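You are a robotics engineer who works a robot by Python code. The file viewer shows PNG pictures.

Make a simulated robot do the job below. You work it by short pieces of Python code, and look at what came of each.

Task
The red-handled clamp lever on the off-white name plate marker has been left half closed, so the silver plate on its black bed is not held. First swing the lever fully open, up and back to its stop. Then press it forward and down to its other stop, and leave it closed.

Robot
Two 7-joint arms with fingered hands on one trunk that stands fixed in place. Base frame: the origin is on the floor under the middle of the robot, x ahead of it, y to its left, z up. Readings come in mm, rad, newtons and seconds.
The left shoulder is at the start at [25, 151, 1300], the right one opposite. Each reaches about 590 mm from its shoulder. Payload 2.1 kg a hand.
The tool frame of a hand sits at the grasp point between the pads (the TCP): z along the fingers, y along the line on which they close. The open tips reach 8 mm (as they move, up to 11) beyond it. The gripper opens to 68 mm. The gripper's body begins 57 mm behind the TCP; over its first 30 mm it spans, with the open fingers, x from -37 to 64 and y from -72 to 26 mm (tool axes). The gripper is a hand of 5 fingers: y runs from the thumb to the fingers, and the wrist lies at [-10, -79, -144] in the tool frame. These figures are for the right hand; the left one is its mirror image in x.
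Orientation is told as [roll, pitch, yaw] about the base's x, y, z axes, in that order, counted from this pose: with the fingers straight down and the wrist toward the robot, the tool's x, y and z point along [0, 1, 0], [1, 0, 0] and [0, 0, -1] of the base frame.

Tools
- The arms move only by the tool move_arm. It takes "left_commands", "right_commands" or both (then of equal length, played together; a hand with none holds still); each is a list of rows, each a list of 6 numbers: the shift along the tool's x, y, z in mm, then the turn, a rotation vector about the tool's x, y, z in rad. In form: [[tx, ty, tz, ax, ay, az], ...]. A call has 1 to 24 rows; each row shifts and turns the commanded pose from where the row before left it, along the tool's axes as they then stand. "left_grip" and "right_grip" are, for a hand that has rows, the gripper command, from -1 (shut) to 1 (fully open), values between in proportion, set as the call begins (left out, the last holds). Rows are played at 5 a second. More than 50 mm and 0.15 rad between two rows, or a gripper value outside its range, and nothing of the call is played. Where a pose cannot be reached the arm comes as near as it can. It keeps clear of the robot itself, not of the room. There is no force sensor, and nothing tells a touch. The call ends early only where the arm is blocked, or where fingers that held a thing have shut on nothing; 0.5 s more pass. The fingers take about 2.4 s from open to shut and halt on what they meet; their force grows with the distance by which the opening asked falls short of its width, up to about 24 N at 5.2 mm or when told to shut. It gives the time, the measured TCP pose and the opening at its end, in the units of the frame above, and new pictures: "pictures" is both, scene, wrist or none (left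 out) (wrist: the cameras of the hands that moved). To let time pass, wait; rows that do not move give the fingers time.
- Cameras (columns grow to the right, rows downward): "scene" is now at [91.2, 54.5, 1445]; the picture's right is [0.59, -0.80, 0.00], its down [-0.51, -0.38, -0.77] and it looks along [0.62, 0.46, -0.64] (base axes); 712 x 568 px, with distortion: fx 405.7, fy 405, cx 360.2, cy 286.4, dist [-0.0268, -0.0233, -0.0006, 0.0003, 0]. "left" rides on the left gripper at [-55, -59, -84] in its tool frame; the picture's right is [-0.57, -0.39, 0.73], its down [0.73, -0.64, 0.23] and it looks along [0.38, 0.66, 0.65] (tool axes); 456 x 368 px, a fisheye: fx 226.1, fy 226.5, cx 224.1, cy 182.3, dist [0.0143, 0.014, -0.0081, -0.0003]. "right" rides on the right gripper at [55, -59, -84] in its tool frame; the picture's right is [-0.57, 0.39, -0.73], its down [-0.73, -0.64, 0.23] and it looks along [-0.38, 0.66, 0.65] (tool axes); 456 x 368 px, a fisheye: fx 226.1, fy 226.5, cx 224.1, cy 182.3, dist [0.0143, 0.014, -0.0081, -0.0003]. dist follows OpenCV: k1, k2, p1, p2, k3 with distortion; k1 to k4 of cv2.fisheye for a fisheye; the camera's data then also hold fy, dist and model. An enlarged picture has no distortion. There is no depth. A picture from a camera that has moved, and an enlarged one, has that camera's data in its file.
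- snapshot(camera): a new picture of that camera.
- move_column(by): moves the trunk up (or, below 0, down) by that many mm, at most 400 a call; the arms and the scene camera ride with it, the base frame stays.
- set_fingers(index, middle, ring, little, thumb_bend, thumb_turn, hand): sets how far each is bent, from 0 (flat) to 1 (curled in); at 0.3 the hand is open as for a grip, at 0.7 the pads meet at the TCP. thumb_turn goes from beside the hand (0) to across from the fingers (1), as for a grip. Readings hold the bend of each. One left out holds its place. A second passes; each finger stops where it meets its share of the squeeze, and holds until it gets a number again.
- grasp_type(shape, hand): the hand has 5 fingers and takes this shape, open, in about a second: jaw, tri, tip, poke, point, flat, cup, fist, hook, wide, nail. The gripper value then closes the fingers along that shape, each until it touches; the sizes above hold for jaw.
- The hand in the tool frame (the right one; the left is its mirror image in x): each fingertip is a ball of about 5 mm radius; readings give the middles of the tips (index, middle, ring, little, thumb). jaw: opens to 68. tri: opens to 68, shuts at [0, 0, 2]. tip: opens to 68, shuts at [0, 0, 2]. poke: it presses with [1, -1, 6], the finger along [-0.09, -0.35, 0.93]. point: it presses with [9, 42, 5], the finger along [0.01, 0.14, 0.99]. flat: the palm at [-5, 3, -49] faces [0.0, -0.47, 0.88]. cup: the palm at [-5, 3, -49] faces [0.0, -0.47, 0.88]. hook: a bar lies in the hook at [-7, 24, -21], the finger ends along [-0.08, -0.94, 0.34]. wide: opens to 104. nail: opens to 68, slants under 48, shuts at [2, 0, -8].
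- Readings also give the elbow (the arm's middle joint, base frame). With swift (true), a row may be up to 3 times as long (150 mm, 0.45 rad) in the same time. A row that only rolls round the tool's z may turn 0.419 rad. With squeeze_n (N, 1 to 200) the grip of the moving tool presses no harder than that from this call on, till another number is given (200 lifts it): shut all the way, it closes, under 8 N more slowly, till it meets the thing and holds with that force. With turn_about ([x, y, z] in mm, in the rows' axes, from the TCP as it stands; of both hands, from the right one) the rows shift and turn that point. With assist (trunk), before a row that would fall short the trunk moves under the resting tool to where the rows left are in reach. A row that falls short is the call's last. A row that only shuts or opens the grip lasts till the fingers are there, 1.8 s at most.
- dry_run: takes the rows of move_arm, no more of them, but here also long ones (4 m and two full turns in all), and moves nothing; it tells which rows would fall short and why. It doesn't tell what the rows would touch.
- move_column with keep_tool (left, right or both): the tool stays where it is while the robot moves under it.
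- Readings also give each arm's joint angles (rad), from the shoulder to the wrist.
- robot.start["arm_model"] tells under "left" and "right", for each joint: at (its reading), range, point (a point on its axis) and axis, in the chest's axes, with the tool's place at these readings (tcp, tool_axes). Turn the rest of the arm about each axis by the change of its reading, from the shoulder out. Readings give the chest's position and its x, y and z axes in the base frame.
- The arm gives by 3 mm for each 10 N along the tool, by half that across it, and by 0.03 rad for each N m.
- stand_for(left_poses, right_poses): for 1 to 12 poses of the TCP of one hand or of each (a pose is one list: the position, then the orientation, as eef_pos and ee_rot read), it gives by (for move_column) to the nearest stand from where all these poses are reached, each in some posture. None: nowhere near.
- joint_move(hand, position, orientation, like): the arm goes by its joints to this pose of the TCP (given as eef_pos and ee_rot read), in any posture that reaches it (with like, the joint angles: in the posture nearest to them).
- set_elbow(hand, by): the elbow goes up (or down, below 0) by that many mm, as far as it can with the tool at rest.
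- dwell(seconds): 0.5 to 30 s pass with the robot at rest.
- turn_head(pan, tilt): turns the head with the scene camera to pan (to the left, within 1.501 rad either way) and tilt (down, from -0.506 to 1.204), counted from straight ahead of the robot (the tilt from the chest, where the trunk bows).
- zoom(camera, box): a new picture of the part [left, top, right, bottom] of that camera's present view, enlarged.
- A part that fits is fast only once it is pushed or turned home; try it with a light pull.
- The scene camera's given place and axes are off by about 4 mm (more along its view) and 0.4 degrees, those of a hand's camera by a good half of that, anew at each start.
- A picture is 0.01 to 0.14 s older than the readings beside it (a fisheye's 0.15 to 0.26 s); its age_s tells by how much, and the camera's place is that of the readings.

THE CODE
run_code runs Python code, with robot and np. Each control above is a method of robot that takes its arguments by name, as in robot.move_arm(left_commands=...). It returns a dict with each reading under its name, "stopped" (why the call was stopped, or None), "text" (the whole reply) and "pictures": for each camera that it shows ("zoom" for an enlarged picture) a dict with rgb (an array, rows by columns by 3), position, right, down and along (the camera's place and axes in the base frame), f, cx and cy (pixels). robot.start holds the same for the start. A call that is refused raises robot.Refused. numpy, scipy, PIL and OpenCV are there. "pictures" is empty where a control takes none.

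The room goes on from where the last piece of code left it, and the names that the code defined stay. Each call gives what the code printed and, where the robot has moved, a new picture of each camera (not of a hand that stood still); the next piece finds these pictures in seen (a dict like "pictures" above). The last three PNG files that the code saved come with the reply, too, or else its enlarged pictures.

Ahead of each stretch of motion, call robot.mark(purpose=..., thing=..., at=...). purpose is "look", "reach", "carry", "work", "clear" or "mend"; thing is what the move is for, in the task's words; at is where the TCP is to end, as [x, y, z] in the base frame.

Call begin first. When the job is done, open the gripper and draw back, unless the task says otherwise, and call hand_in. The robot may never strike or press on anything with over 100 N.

Request:
begin()

```text
The code runs in /workdir/runs/start0.
time: 0.0
left_eef_pos: [273.9, 313.5, 1330.2]
left_ee_rot: [0.0, 0.001, -0.001]
left_grip_width: 67.4
left_shape: jaw
left_bend: [0.3, 0.3, 0.3, 0.3, 0.3, 0.97]
left_fingertips: [[-4.0, 38.0, 2.9], [7.8, 38.6, 3.3], [18.1, 38.9, 0.1], [27.3, 37.3, -11.4], [0.4, -38.7, 0.8]]
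left_joint angles: [0.162, 1.698, 0.599, 1.85, 1.7, -1.621, 0.347]
left_elbow: [41.2, 368.1, 1346.2]
right_eef_pos: [294.4, 60.3, 1318.7]
right_ee_rot: [-0.001, 0.001, -0.002]
right_grip_width: 67.7
right_shape: jaw
right_bend: [0.3, 0.3, 0.3, 0.3, 0.3, 0.97]
right_fingertips: [[3.9, 38.6, 1.8], [-6.6, 39.4, 3.2], [-18.0, 39.5, 0.5], [-28.2, 37.1, -11.7], [-0.3, -39.2, 1.5]]
right_joint angles: [2.138, 0.112, -1.374, 1.688, -1.653, 1.765, -1.585]
right_elbow: [208.2, -149.9, 1418.9]
trunk travel left (down, up): [-539.0, 364.0]
chest position: [9.8, 4.1, 1300.1]
chest axes: [[0.9996, -0.0005, -0.0271], [0.0004, 1.0, -0.0022], [0.0271, 0.0022, 0.9996]]
head pan, tilt: [0.637, 0.689]
at 0 s; pictures: scene, right, left
```

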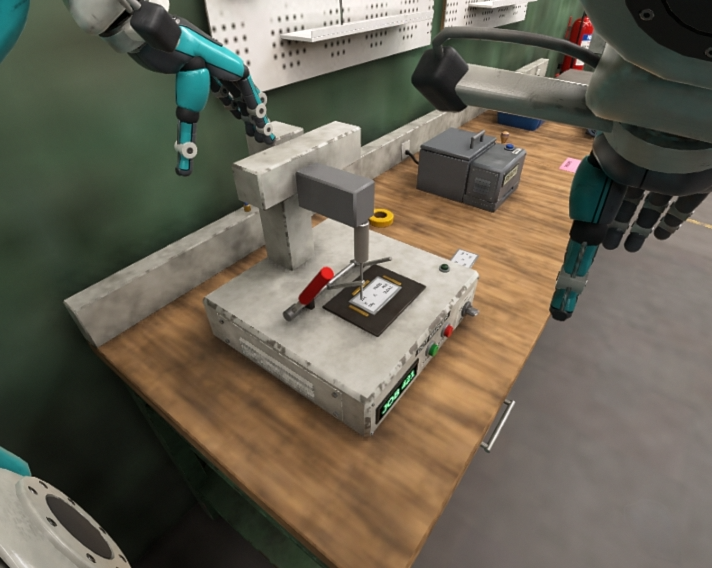

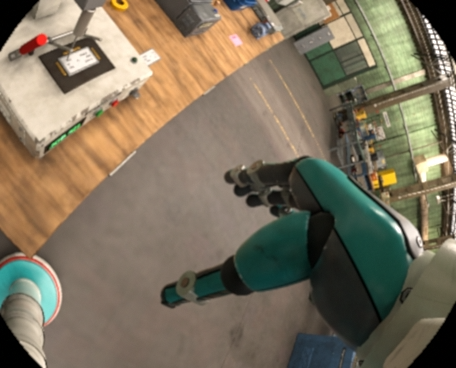

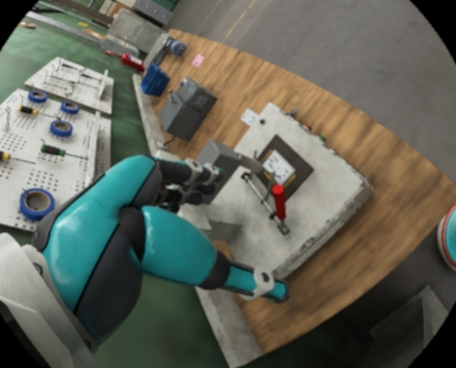

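```python
import numpy as np, cv2
from PIL import Image
print(robot.start.keys())
print(robot.start['arm_model'])
for k,v in robot.start['pictures'].items():
    print(k,{a:b for a,b in v.items() if a!='rgb'})
Z={}
for name,cam,box in [('s','scene',[270,230,410,342]),('l','left',[230,150,320,240]),('r','right',[0,10,100,90])]:
    r=robot.zoom(camera=cam,box=box)
    p=r['pictures']['zoom'];Z[name]=p
    print(name,p['rgb'].shape,{a:b for a,b in p.items() if a!='rgb'})
    Image.fromarray(p['rgb']).save(f'z_{name}.png')
```

```text
dict_keys(['stopped', 'text', 'time', 'left_eef_pos', 'left_ee_rot', 'left_grip_width', 'left_shape', 'left_bend', 'left_fingertips', 'left_joint angles', 'left_elbow', 'right_eef_pos', 'right_ee_rot', 'right_grip_width', 'right_shape', 'right_bend', 'right_fingertips', 'right_joint angles', 'right_elbow', 'trunk travel left (down, up)', 'chest position', 'chest axes', 'head pan, tilt', 'pictures', 'arm_model'])
{'left': {'at': [0.16232, 1.69908, 0.59865, 1.84935, 1.70082, -1.62193, 0.34802], 'range': [[-1.15192, 2.96706], [-0.40143, 2.56563], [-2.56563, 2.56563], [0.03491, 2.51327], [-2.86234, 2.86234], [-2.00713, 2.00713], [-3.00197, 3.00197]], 'point': [[16.0, 88.8, 0.4], [16.0, 148.0, 0.5], [14.6, 212.9, 8.9], [29.7, 362.7, 46.0], [79.5, 364.2, 94.2], [175.5, 317.1, 179.9], [209.9, 317.3, 137.0]], 'axis': [[0.0001, -1.0, -0.0022], [0.9864, -0.0003, 0.1646], [0.0211, -0.9915, -0.1283], [0.6907, 0.1073, -0.7152], [-0.7008, 0.3433, -0.6253], [-0.2665, -0.9391, -0.2169], [-0.6251, -0.0029, 0.7806]], 'slides': [False, False, False, False, False, False, False], 'tcp': [259.0, 307.8, 38.5], 'tool_axes': [[0.0003, 1.0, 0.004], [0.9996, -0.0004, 0.0294], [0.0294, 0.004, -0.9996]]}, 'right': {'at': [2.1375, 0.11222, -1.3741, 1.68738, -1.6537, 1.76523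, -1.58406], 'range': [[-1.15192, 2.96706], [-0.40143, 2.56563], [-2.56563, 2.56563], [0.03491, 2.51327], [-2.86234, 2.86234], [-2.00713, 2.00713], [-3.00197, 3.00197]], 'point': [[16.0, -94.6, 0.0], [16.0, -153.7, -0.2], [70.9, -161.1, 34.9], [198.4, -153.7, 122.6], [212.4, -90.5, 147.2], [197.3, 44.0, 169.4], [231.6, 44.1, 126.4]], 'axis': [[0.0001, -1.0, -0.0022], [0.5394, 0.0019, -0.8421], [0.8368, -0.1131, 0.5357], [-0.5474, -0.1961, 0.8136], [-0.1103, 0.9806, 0.1621], [-0.7814, 0.0153, -0.6238], [0.6239, 0.0024, -0.7815]], 'slides': [False, False, False, False, False, False, False], 'tcp': [280.5, 54.3, 27.9], 'tool_axes': [[0.0, 1.0, 0.0031], [0.9996, -0.0001, 0.028], [0.028, 0.0031, -0.9996]]}}
scene {'position': array([  91.2,   54.5, 1445. ]), 'right': array([ 0.5949, -0.8038,  0.    ]), 'down': array([-0.5135, -0.3801, -0.7693]), 'along': array([ 0.6183,  0.4577, -0.6389]), 'f': 405.7, 'cx': 360.2, 'cy': 286.4, 'fy': 405.0, 'dist': array([-0.0268, -0.0233, -0.0006,  0.0003,  0.    ]), 'model': 'radial', 'age_s': 0.094}
right {'position': array([ 236. ,  116.3, 1404. ]), 'right': array([ 0.3885, -0.5675,  0.726 ]), 'down': array([-0.6428, -0.7314, -0.2277]), 'along': array([ 0.6602, -0.3783, -0.6489]), 'f': 226.1, 'cx': 224.1, 'cy': 182.3, 'fy': 226.5, 'dist': array([ 0.0143,  0.014 , -0.0081, -0.0003]), 'model': 'fisheye', 'age_s': 0.221}
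left {'position': array([ 215.6,  257.8, 1412.9]), 'right': array([-0.388 , -0.5656, -0.7278]), 'down': array([-0.6402,  0.7334, -0.2287]), 'along': array([ 0.6631,  0.3771, -0.6466]), 'f': 226.1, 'cx': 224.1, 'cy': 182.3, 'fy': 226.5, 'dist': array([ 0.0143,  0.014 , -0.0081, -0.0003]), 'model': 'fisheye', 'age_s': 0.184}
s (571, 712, 3) {'position': array([  91.2,   54.5, 1445. ]), 'right': array([ 0.5949, -0.8038,  0.    ]), 'down': array([-0.5135, -0.3801, -0.7693]), 'along': array([ 0.6183,  0.4577, -0.6389]), 'f': 2059.6, 'cx': 458.8, 'cy': 287.2, 'age_s': 0.094}
l (456, 456, 3) {'position': array([ 215.6,  257.8, 1412.9]), 'right': array([-0.388 , -0.5656, -0.7278]), 'down': array([-0.6402,  0.7334, -0.2287]), 'along': array([ 0.6631,  0.3771, -0.6466]), 'f': 1049.4, 'cx': -27.4, 'cy': 162.6, 'age_s': 0.184}
r (456, 456, 3) {'position': array([ 236. ,  116.3, 1404. ]), 'right': array([ 0.3885, -0.5675,  0.726 ]), 'down': array([-0.6428, -0.7314, -0.2277]), 'along': array([ 0.6602, -0.3783, -0.6489]), 'f': 273.9, 'cx': 587.2, 'cy': 587.2, 'age_s': 0.221}
at 0 s; pictures: z_s.png, z_l.png, z_r.png
```

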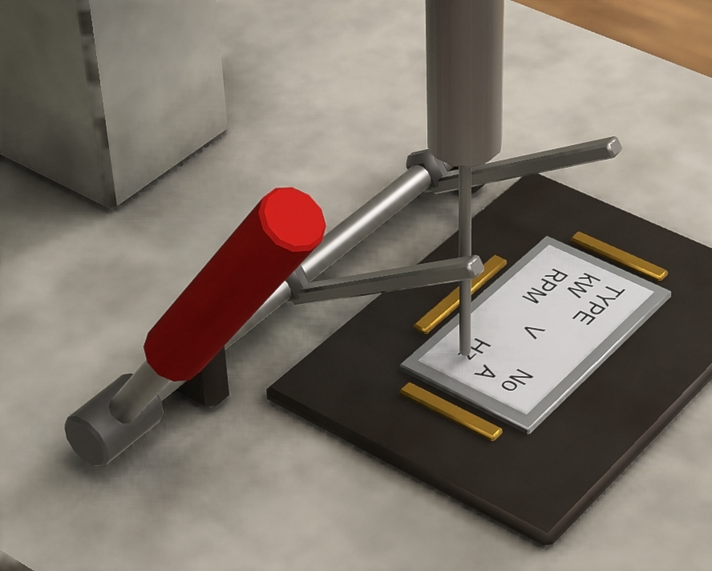

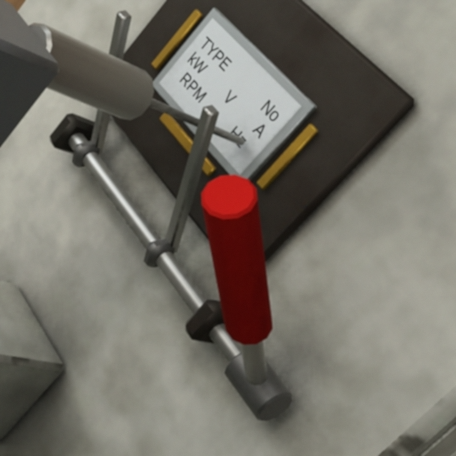

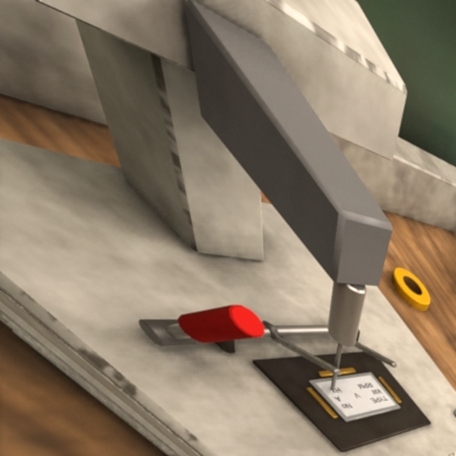

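```python
def ray(p,uv):
    u,v=uv
    if 'model' in p and p.get('dist') is not None:
        K=np.array([[p['f'],0,p['cx']],[0,p.get('fy',p['f']),p['cy']],[0,0,1]])
        pt=np.array([[[u,v]]],float)
        if p['model']=='fisheye': n=cv2.fisheye.undistortPoints(pt,K,np.array(p['dist']))[0,0]
        else: n=cv2.undistortPoints(pt,K,np.array(p['dist']))[0,0]
    else: n=np.array([(u-p['cx'])/p['f'],(v-p['cy'])/p['f']])
    d=n[0]*np.array(p['right'])+n[1]*np.array(p['down'])+np.array(p['along'])
    return np.array(p['position'],float),d/np.linalg.norm(d)
def proj(p,X):
    X=np.atleast_2d(X).astype(float)
    d=X-np.array(p['position']); c=np.stack([d@np.array(p['right']),d@np.array(p['down']),d@np.array(p['along'])],1)
    if 'model' in p and p.get('dist') is not None:
        K=np.array([[p['f'],0,p['cx']],[0,p.get('fy',p['f']),p['cy']],[0,0,1]])
        if p['model']=='fisheye': return cv2.fisheye.projectPoints(c[None],np.zeros(3),np.zeros(3),K,np.array(p['dist']))[0][0]
        return cv2.projectPoints(c,np.zeros(3),np.zeros(3),K,np.array(p['dist']))[0][:,0]
    return np.stack([c[:,0]/c[:,2]*p['f']+p['cx'],c[:,1]/c[:,2]*p['f']+p['cy']],1)
def tri(obs):
    A=np.zeros((3,3));b=np.zeros(3)
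    R=[ray(p,uv) for p,uv in obs]
    for o,d in R:
        M=np.eye(3)-np.outer(d,d);A+=M;b+=M@o
    X=np.linalg.solve(A,b)
    return X,[round(float(np.linalg.norm(np.cross(X-o,d))),1) for o,d in R]
s,l,r=Z['s'],Z['l'],Z['r']
pts={'htop':[(s,(293,218)),(l,(230,196)),(r,(246,323))],
'hubend':[(s,(86,441)),(l,(274,405)),(r,(150,333))],
'arm1':[(s,(476,265)),(l,(210,110)),(r,(337,372))],
'arm2':[(s,(614,146)),(l,(124,15)),(r,(394,364))],
'bed':[(s,(551,538)),(l,(414,101)),(r,(342,450))],
'p1':[(s,(528,429)),(l,(317,106)),(r,(345,419))],
'p2':[(s,(671,293)),(l,(214,8)),(r,(400,406))],
'p3':[(s,(548,237)),(l,(152,83))],
'stylus':[(s,(465,354)),(l,(242,141)),(r,(333,389))],
'collar1':[(s,(293,287)),(l,(158,253))],
'collar2':[(s,(433,174)),(l,(85,153))],
}
for k,v in pts.items():
    print(k,*[ (np.round(a,1),b) for a,b in [tri(v),tri(v[:2])]])
for name,cam,box in [('s2','scene',[190,110,490,440]),('l2','left',[180,100,380,300]),('r2','right',[0,25,60,75])]:
    rr=robot.zoom(camera=cam,box=box)
    p=rr['pictures']['zoom'];Z[name]=p
    Image.fromarray(p['rgb']).save(f'z_{name}.png')
```

```text
htop (array([ 420.9,  355.4, 1099. ]), [1.5, 1.4, 2.7]) (array([ 422.2,  356.3, 1099.3]), [0.3, 0.3])
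hubend (array([409. , 442. , 975.1]), [0.8, 1.3, 2.0]) (array([410.7, 443.4, 973.9]), [0.0, 0.0])
arm1 (array([ 514.4,  361.5, 1018.3]), [1.5, 1.1, 2.4]) (array([ 515.9,  362.4, 1018.4]), [0.6, 0.6])
arm2 (array([ 599.4,  363.1, 1016.6]), [1.4, 0.6, 1.6]) (array([ 600.3,  363.6, 1016.8]), [0.7, 0.7])
bed (array([475.5, 303.4, 959.3]), [1.5, 0.9, 1.3]) (array([476.5, 303.9, 958.9]), [1.0, 1.0])
p1 (array([508.4, 335.2, 964.9]), [1.0, 0.5, 0.9]) (array([509.3, 335.6, 964.4]), [0.7, 0.7])
p2 (array([605.2, 338.3, 957.9]), [1.0, 0.5, 1.1]) (array([606.1, 338.7, 957.6]), [0.5, 0.5])
p3 (array([604.7, 392.9, 959.3]), [0.6, 0.6]) (array([604.7, 392.9, 959.3]), [0.6, 0.6])
stylus (array([527.6, 374.8, 964.1]), [0.7, 0.5, 1.1]) (array([527.7, 375. , 964.7]), [0.1, 0.1])
collar1 (array([524.1, 451.8, 959.3]), [0.7, 0.7]) (array([524.1, 451.8, 959.3]), [0.7, 0.7])
collar2 (array([610.1, 452. , 959.6]), [0.7, 0.7]) (array([610.1, 452. , 959.6]), [0.7, 0.7])
at 0 s; pictures: z_s2.png, z_l2.png, z_r2.png
```

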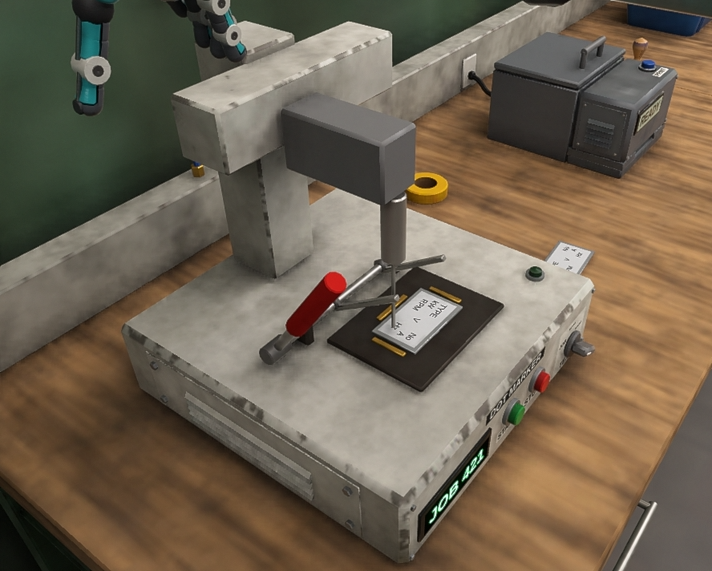

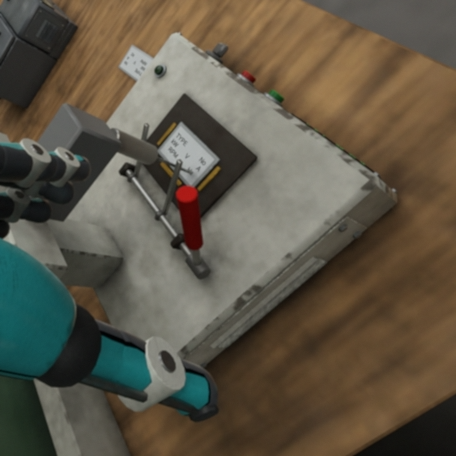

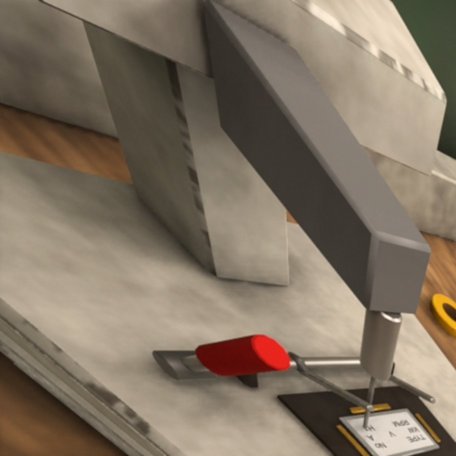

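```python
def zm(name,cam,box,scale=1):
    rr=robot.zoom(camera=cam,box=box)
    p=rr['pictures']['zoom'];Z[name]=p
    im=Image.fromarray(p['rgb'])
    if scale!=1: im=im.resize((im.width*scale,im.height*scale),Image.LANCZOS)
    im.save(f'z_{name}.png');print(name,p['rgb'].shape,p['f'],p['cx'],p['cy'])
zm('s3','scene',[275,250,375,330],2)
zm('l3','left',[235,170,303,238],2)
zm('r3','right',[6,28,76,64],2)
```

```text
s3 (571, 712, 3) 2883.8 606.4 259.3
l3 (456, 456, 3) 1415.1 -68.9 82.8
r3 (456, 456, 3) 310.7 666.0 666.0
at 0 s; pictures: z_s3.png, z_l3.png, z_r3.png
```

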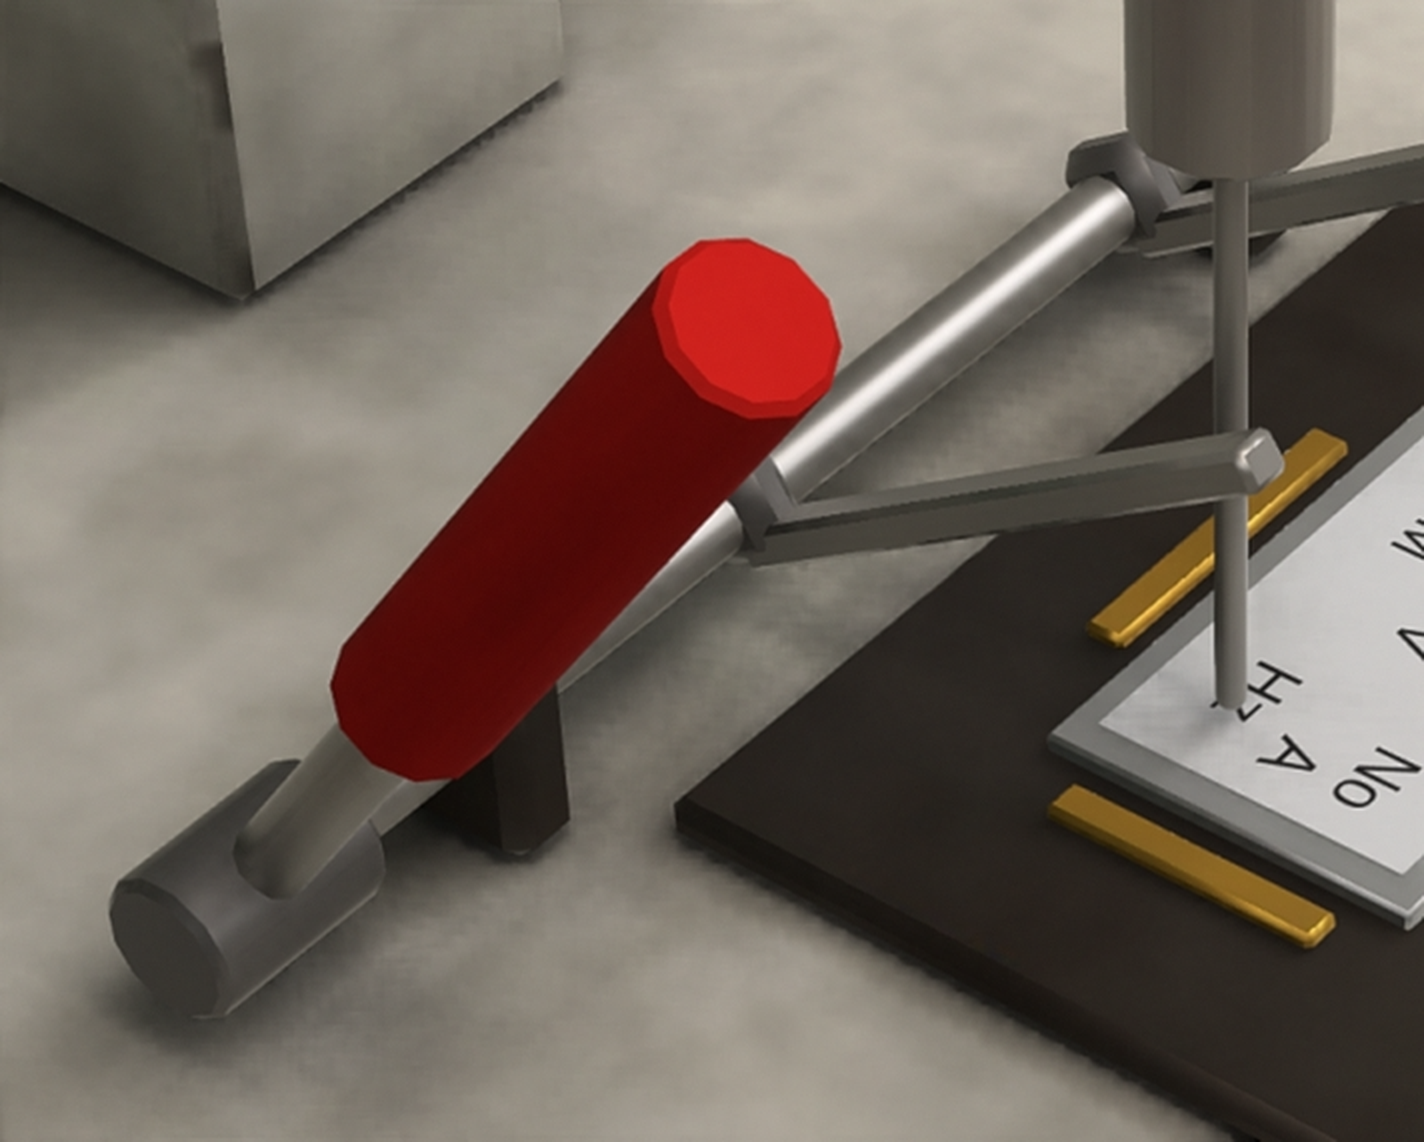

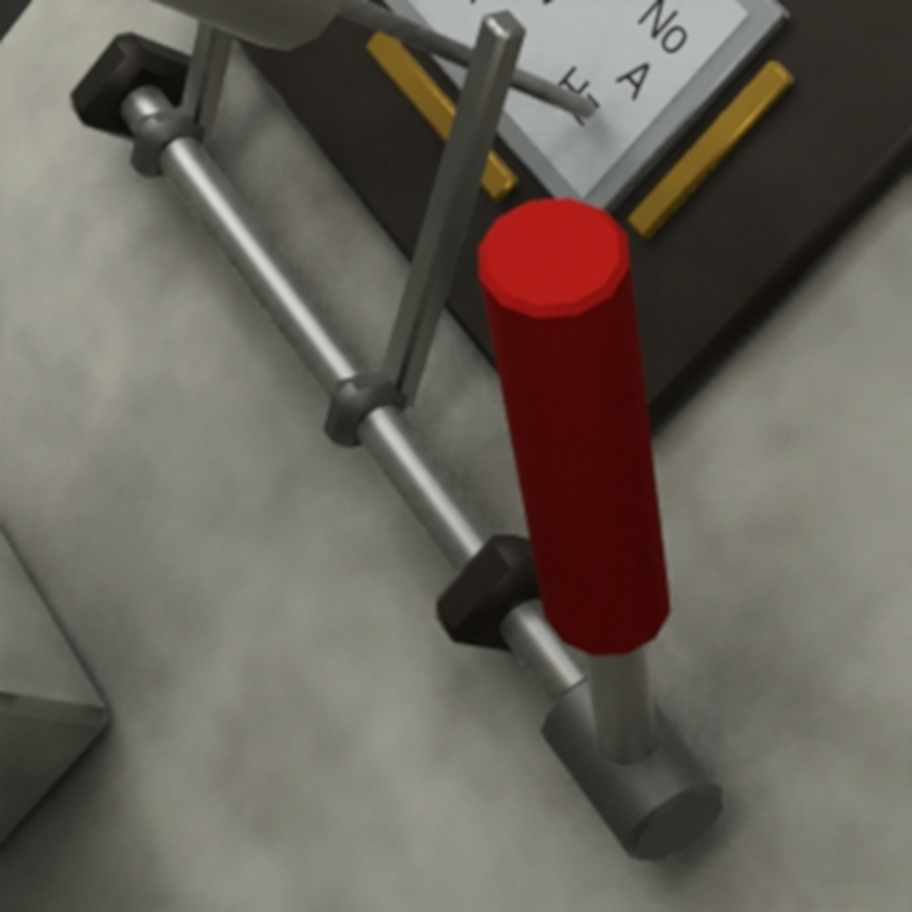

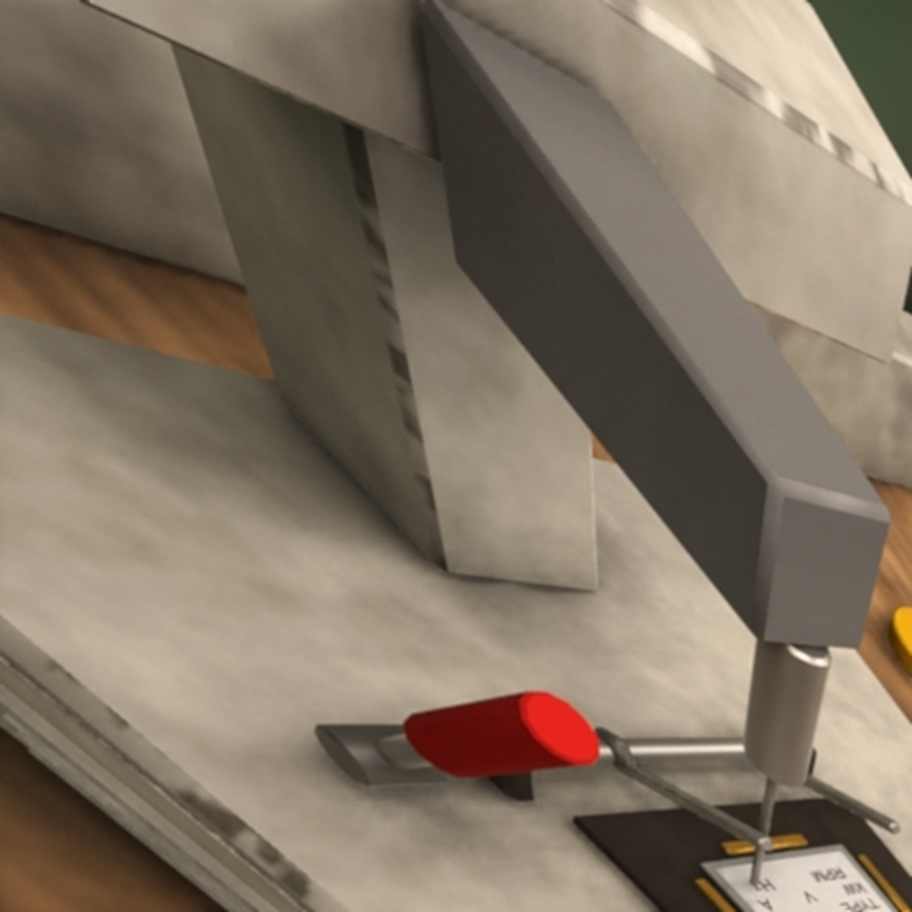

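```python
s3,l3,r3,s2,l2,r2=[Z[k] for k in ['s3','l3','r3','s2','l2','r2']]
h=lambda u,v:(u/2-.25,v/2-.25)
pts={'htop':[(s3,h(752,321)),(l3,h(553,251)),(r3,h(563,728))],
'hubend':[(s3,h(163,950)),(l3,h(680,822)),(r3,h(342,755))],
'hbot':[(s3,h(415,700)),(l3,h(607,604))],
'arm1':[(s3,h(1262,458)),(l3,h(502,26)),(r3,h(764,845))],
'collar1':[(s3,h(757,505)),(l3,h(362,408)),(r3,h(616,748))],
'collar2':[(s3,h(1128,198)),(l3,h(166,141))],
'colfoot':[(s3,h(245,297)),(l3,h(108,715)),(r3,h(445,570))],
'colfoot2':[(s3,h(562,78)),(r3,h(597,589))],
'bedc':[(s3,h(676,803)),(r3,h(575,818))],
'brass_a':[(s3,h(1108,634)),(l3,h(505,187)),(r3,h(724,848))],
'brass_b':[(s3,h(1328,440)),(l3,h(379,40)),(r3,h(803,841))],
'brass_c':[(s3,h(1063,797)),(l3,h(638,228))],
'brass_d':[(s3,h(1322,928)),(l3,h(783,70))],
'stylus':[(s3,h(1232,706)),(l3,h(594,106)),(r3,h(756,881))],
'head_top_near':[(s2,(381,143)),(r3,h(772,482))],
'head_top_far':[(s2,(414,124)),(r3,h(885,512))],
'head_bot_near':[(s2,(382,205)),(r3,h(760,640))],
'head_back_top':[(s2,(283,108)),(r3,h(427,4))],
'head_back_bot':[(s2,(286,168)),(r3,h(457,260))],
'deck_front_near':[(s2,(404,499)),(l2,(386,184))],
'deck_front_far':[(s2,(592,281)),(l2,(176,34))],
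}
P={}
for k,v in pts.items():
    print(k,*[ (np.round(a,1),b) for a,b in [tri(v),tri(v[:2])]]); P[k]=tri(v)[0]
def onz(p,uv,z):
    o,d=ray(p,uv);return o+d*(z-o[2])/d[2]
def onax(p,uv,i,z):
    o,d=ray(p,uv);return o+d*(z-o[i])/d[i]
```

```text
htop (array([ 422.3,  355.8, 1099.2]), [0.8, 0.7, 1.5]) (array([ 422.8,  356.2, 1099.6]), [0.1, 0.1])
hubend (array([408.6, 441.8, 975.5]), [0.7, 0.7, 1.3]) (array([408.8, 442.1, 976.1]), [0.1, 0.1])
hbot (array([ 423.6,  411.2, 1020.6]), [0.4, 0.4]) (array([ 423.6,  411.2, 1020.6]), [0.4, 0.4])
arm1 (array([ 514.6,  361.9, 1017.7]), [1.8, 1.3, 2.8]) (array([ 516.7,  363. , 1017.3]), [0.7, 0.7])
collar1 (array([518.3, 447.3, 967.4]), [2.3, 1.1, 1.7]) (array([522.9, 449.9, 962.9]), [1.4, 1.4])
collar2 (array([605.2, 450.1, 964.5]), [0.3, 0.3]) (array([605.2, 450.1, 964.5]), [0.3, 0.3])
colfoot (array([523.3, 543.2, 954.1]), [1.2, 0.8, 1.3]) (array([523.4, 543.3, 954.8]), [0.8, 0.8])
colfoot2 (array([583.9, 536. , 960.8]), [0.4, 0.4]) (array([583.9, 536. , 960.8]), [0.4, 0.4])
bedc (array([466.7, 412.4, 972.1]), [0.9, 0.9]) (array([466.7, 412.4, 972.1]), [0.9, 0.9])
brass_a (array([531.1, 397.9, 961.2]), [1.3, 1.3, 2.3]) (array([533.7, 399.3, 959.8]), [0.4, 0.4])
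brass_b (array([582.1, 399.2, 958.3]), [1.9, 1.1, 2.7]) (array([582.4, 399.8, 959.6]), [0.8, 0.8])
brass_c (array([504.3, 384.1, 961.2]), [0.5, 0.5]) (array([504.3, 384.1, 961.2]), [0.5, 0.5])
brass_d (array([504.2, 344.4, 961.4]), [0.5, 0.5]) (array([504.2, 344.4, 961.4]), [0.5, 0.5])
stylus (array([526.1, 373.6, 966.3]), [0.3, 0.3, 0.2]) (array([525.8, 373.5, 966.7]), [0.2, 0.2])
head_top_near (array([ 485.9,  355.7, 1196.2]), [1.2, 1.2]) (array([ 485.9,  355.7, 1196.2]), [1.2, 1.2])
head_top_far (array([ 531.2,  356.2, 1195.3]), [0.8, 0.8]) (array([ 531.2,  356.2, 1195.3]), [0.8, 0.8])
head_bot_near (array([ 496.9,  363.4, 1131.9]), [1.3, 1.3]) (array([ 496.9,  363.4, 1131.9]), [1.3, 1.3])
head_back_top (array([ 488.5,  463.1, 1195.4]), [1.4, 1.4]) (array([ 488.5,  463.1, 1195.4]), [1.4, 1.4])
head_back_bot (array([ 498.1,  477.8, 1130.1]), [0.6, 0.6]) (array([ 498.1,  477.8, 1130.1]), [0.6, 0.6])
deck_front_near (array([356.2, 242.2, 972. ]), [3.7, 3.7]) (array([356.2, 242.2, 972. ]), [3.7, 3.7])
deck_front_far (array([742.8, 247.2, 948.9]), [2.5, 2.5]) (array([742.8, 247.2, 948.9]), [2.5, 2.5])
at 0 s; pictures: none, as the robot has not moved
```

```python
zm('s4','scene',[222,112,392,248],2)
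zm('s5','scene',[310,245,440,349],2)
zm('l4','left',[228,122,323,217],2)
```

```text
s4 (571, 712, 3) 1678.5 578.8 729.9
s5 (571, 712, 3) 2216.9 274.8 227.0
l4 (456, 456, 3) 991.4 -17.5 290.2
at 0 s; pictures: z_s4.png, z_s5.png, z_l4.png
```

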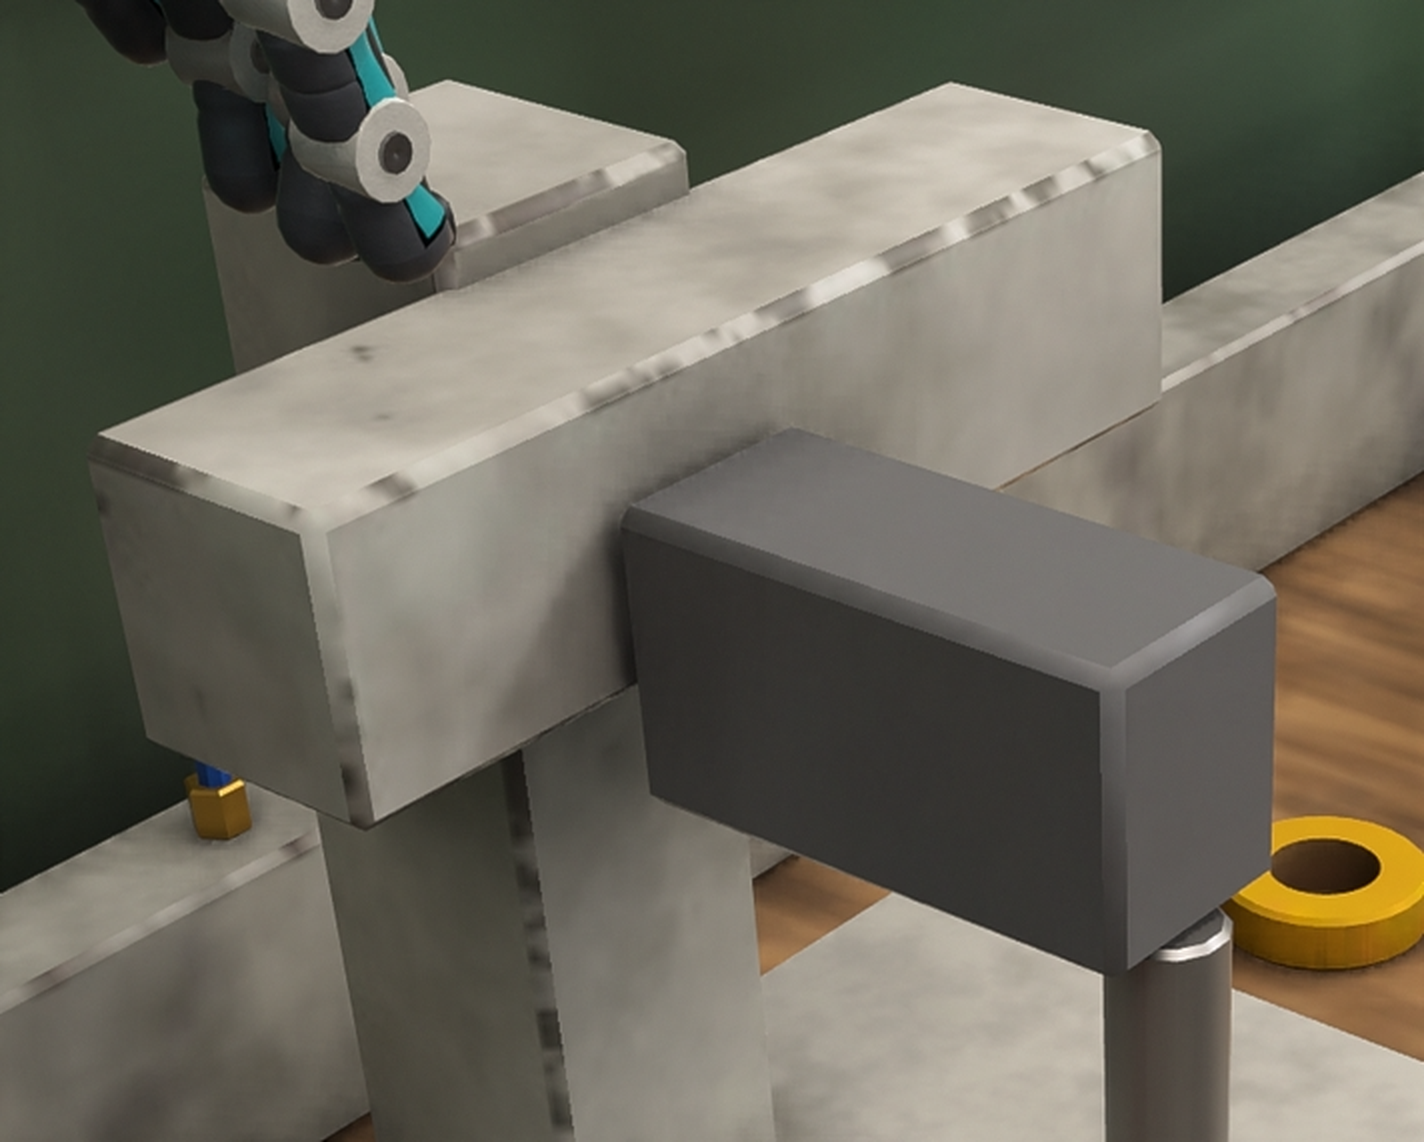

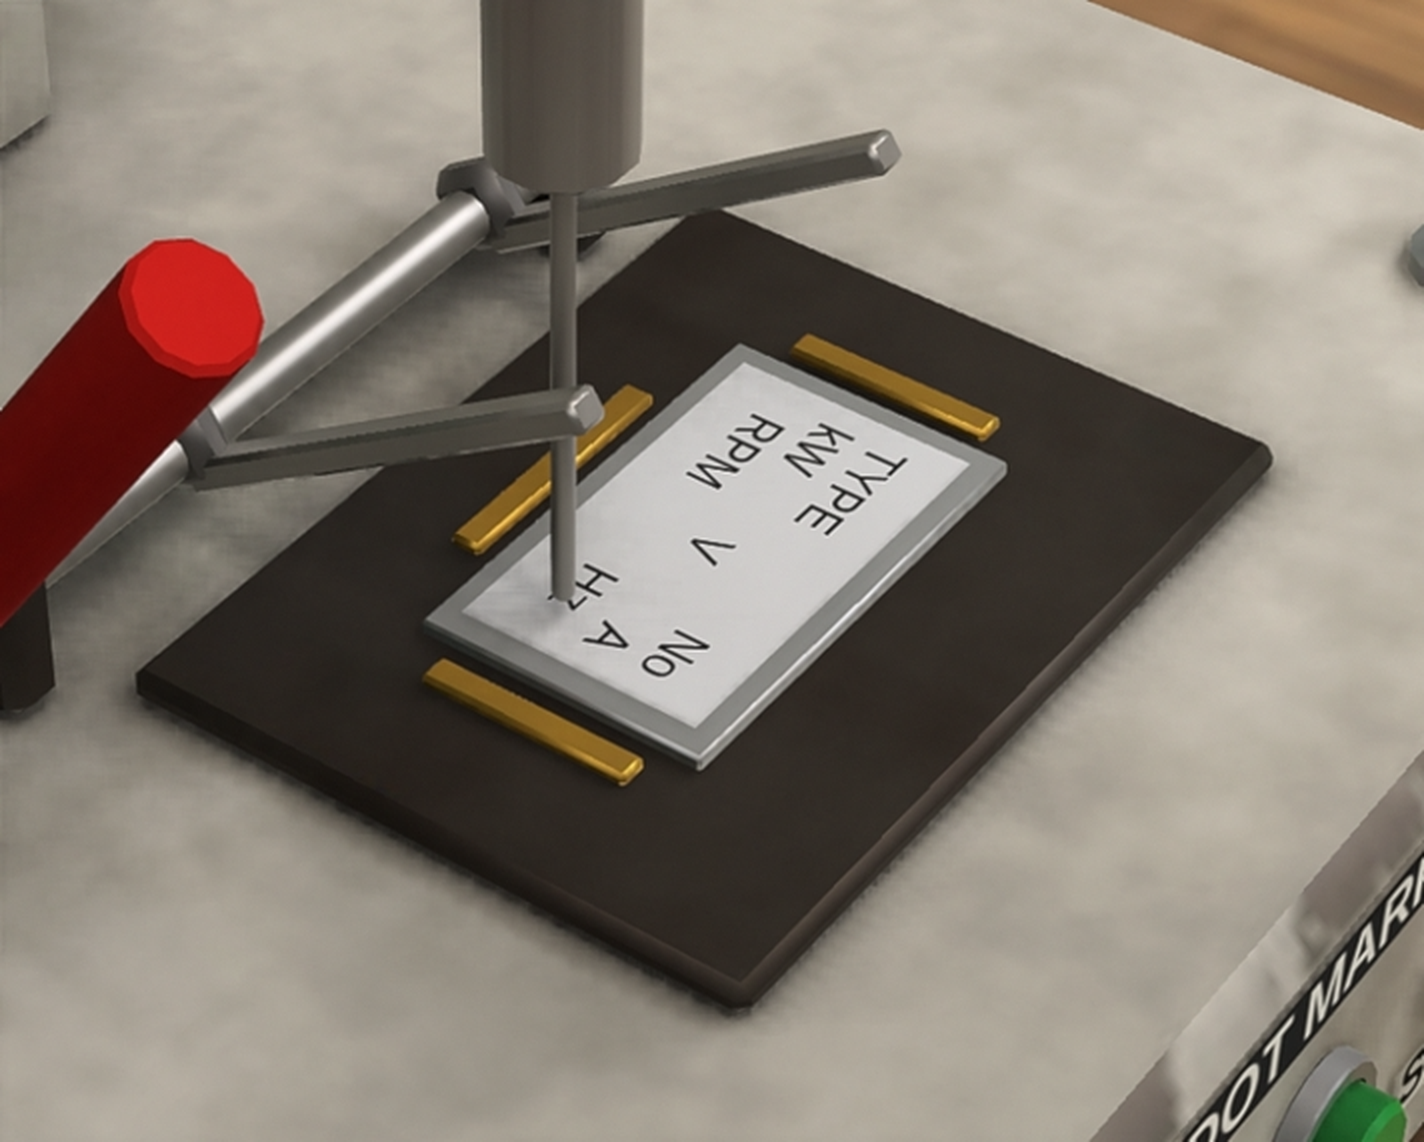

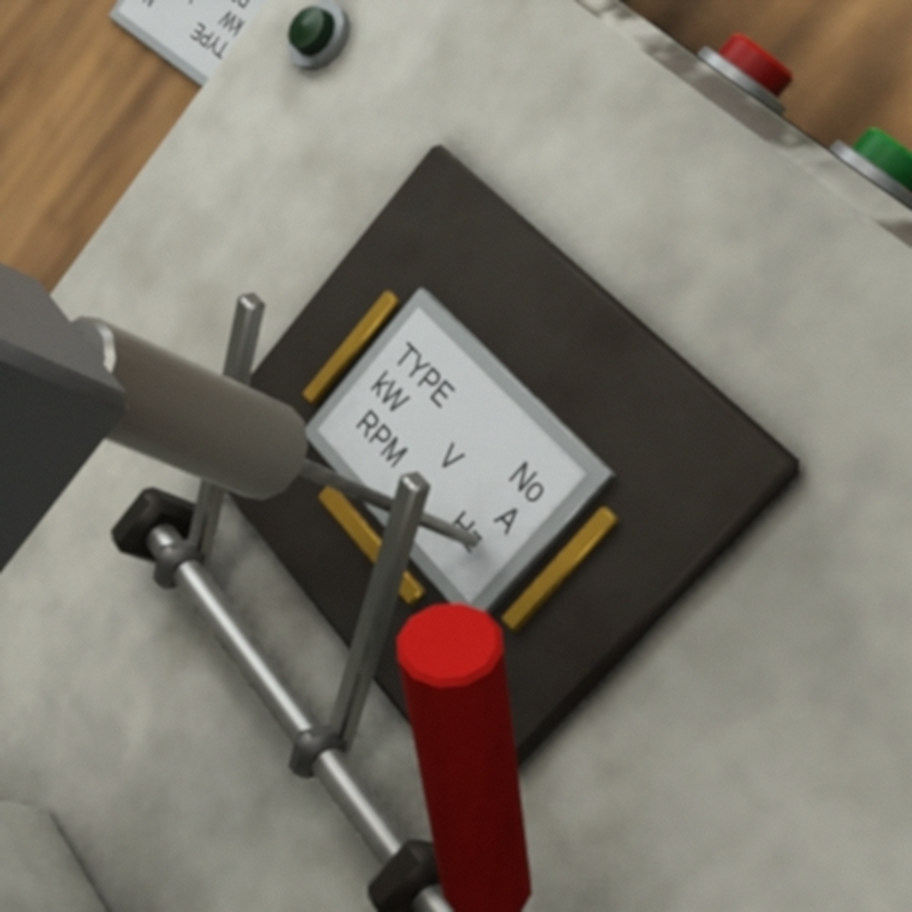

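```python
zm('r4','right',[35,25,120,100],2)
zm('l5','left',[185,125,285,255],2)
zm('s6','scene',[195,200,495,440],2)
```

```text
r4 (456, 456, 3) 525.4 727.7 637.2
l5 (456, 456, 3) 753.7 188.3 199.3
s6 (571, 712, 3) 952.7 392.5 204.8
at 0 s; pictures: z_r4.png, z_l5.png, z_s6.png
```

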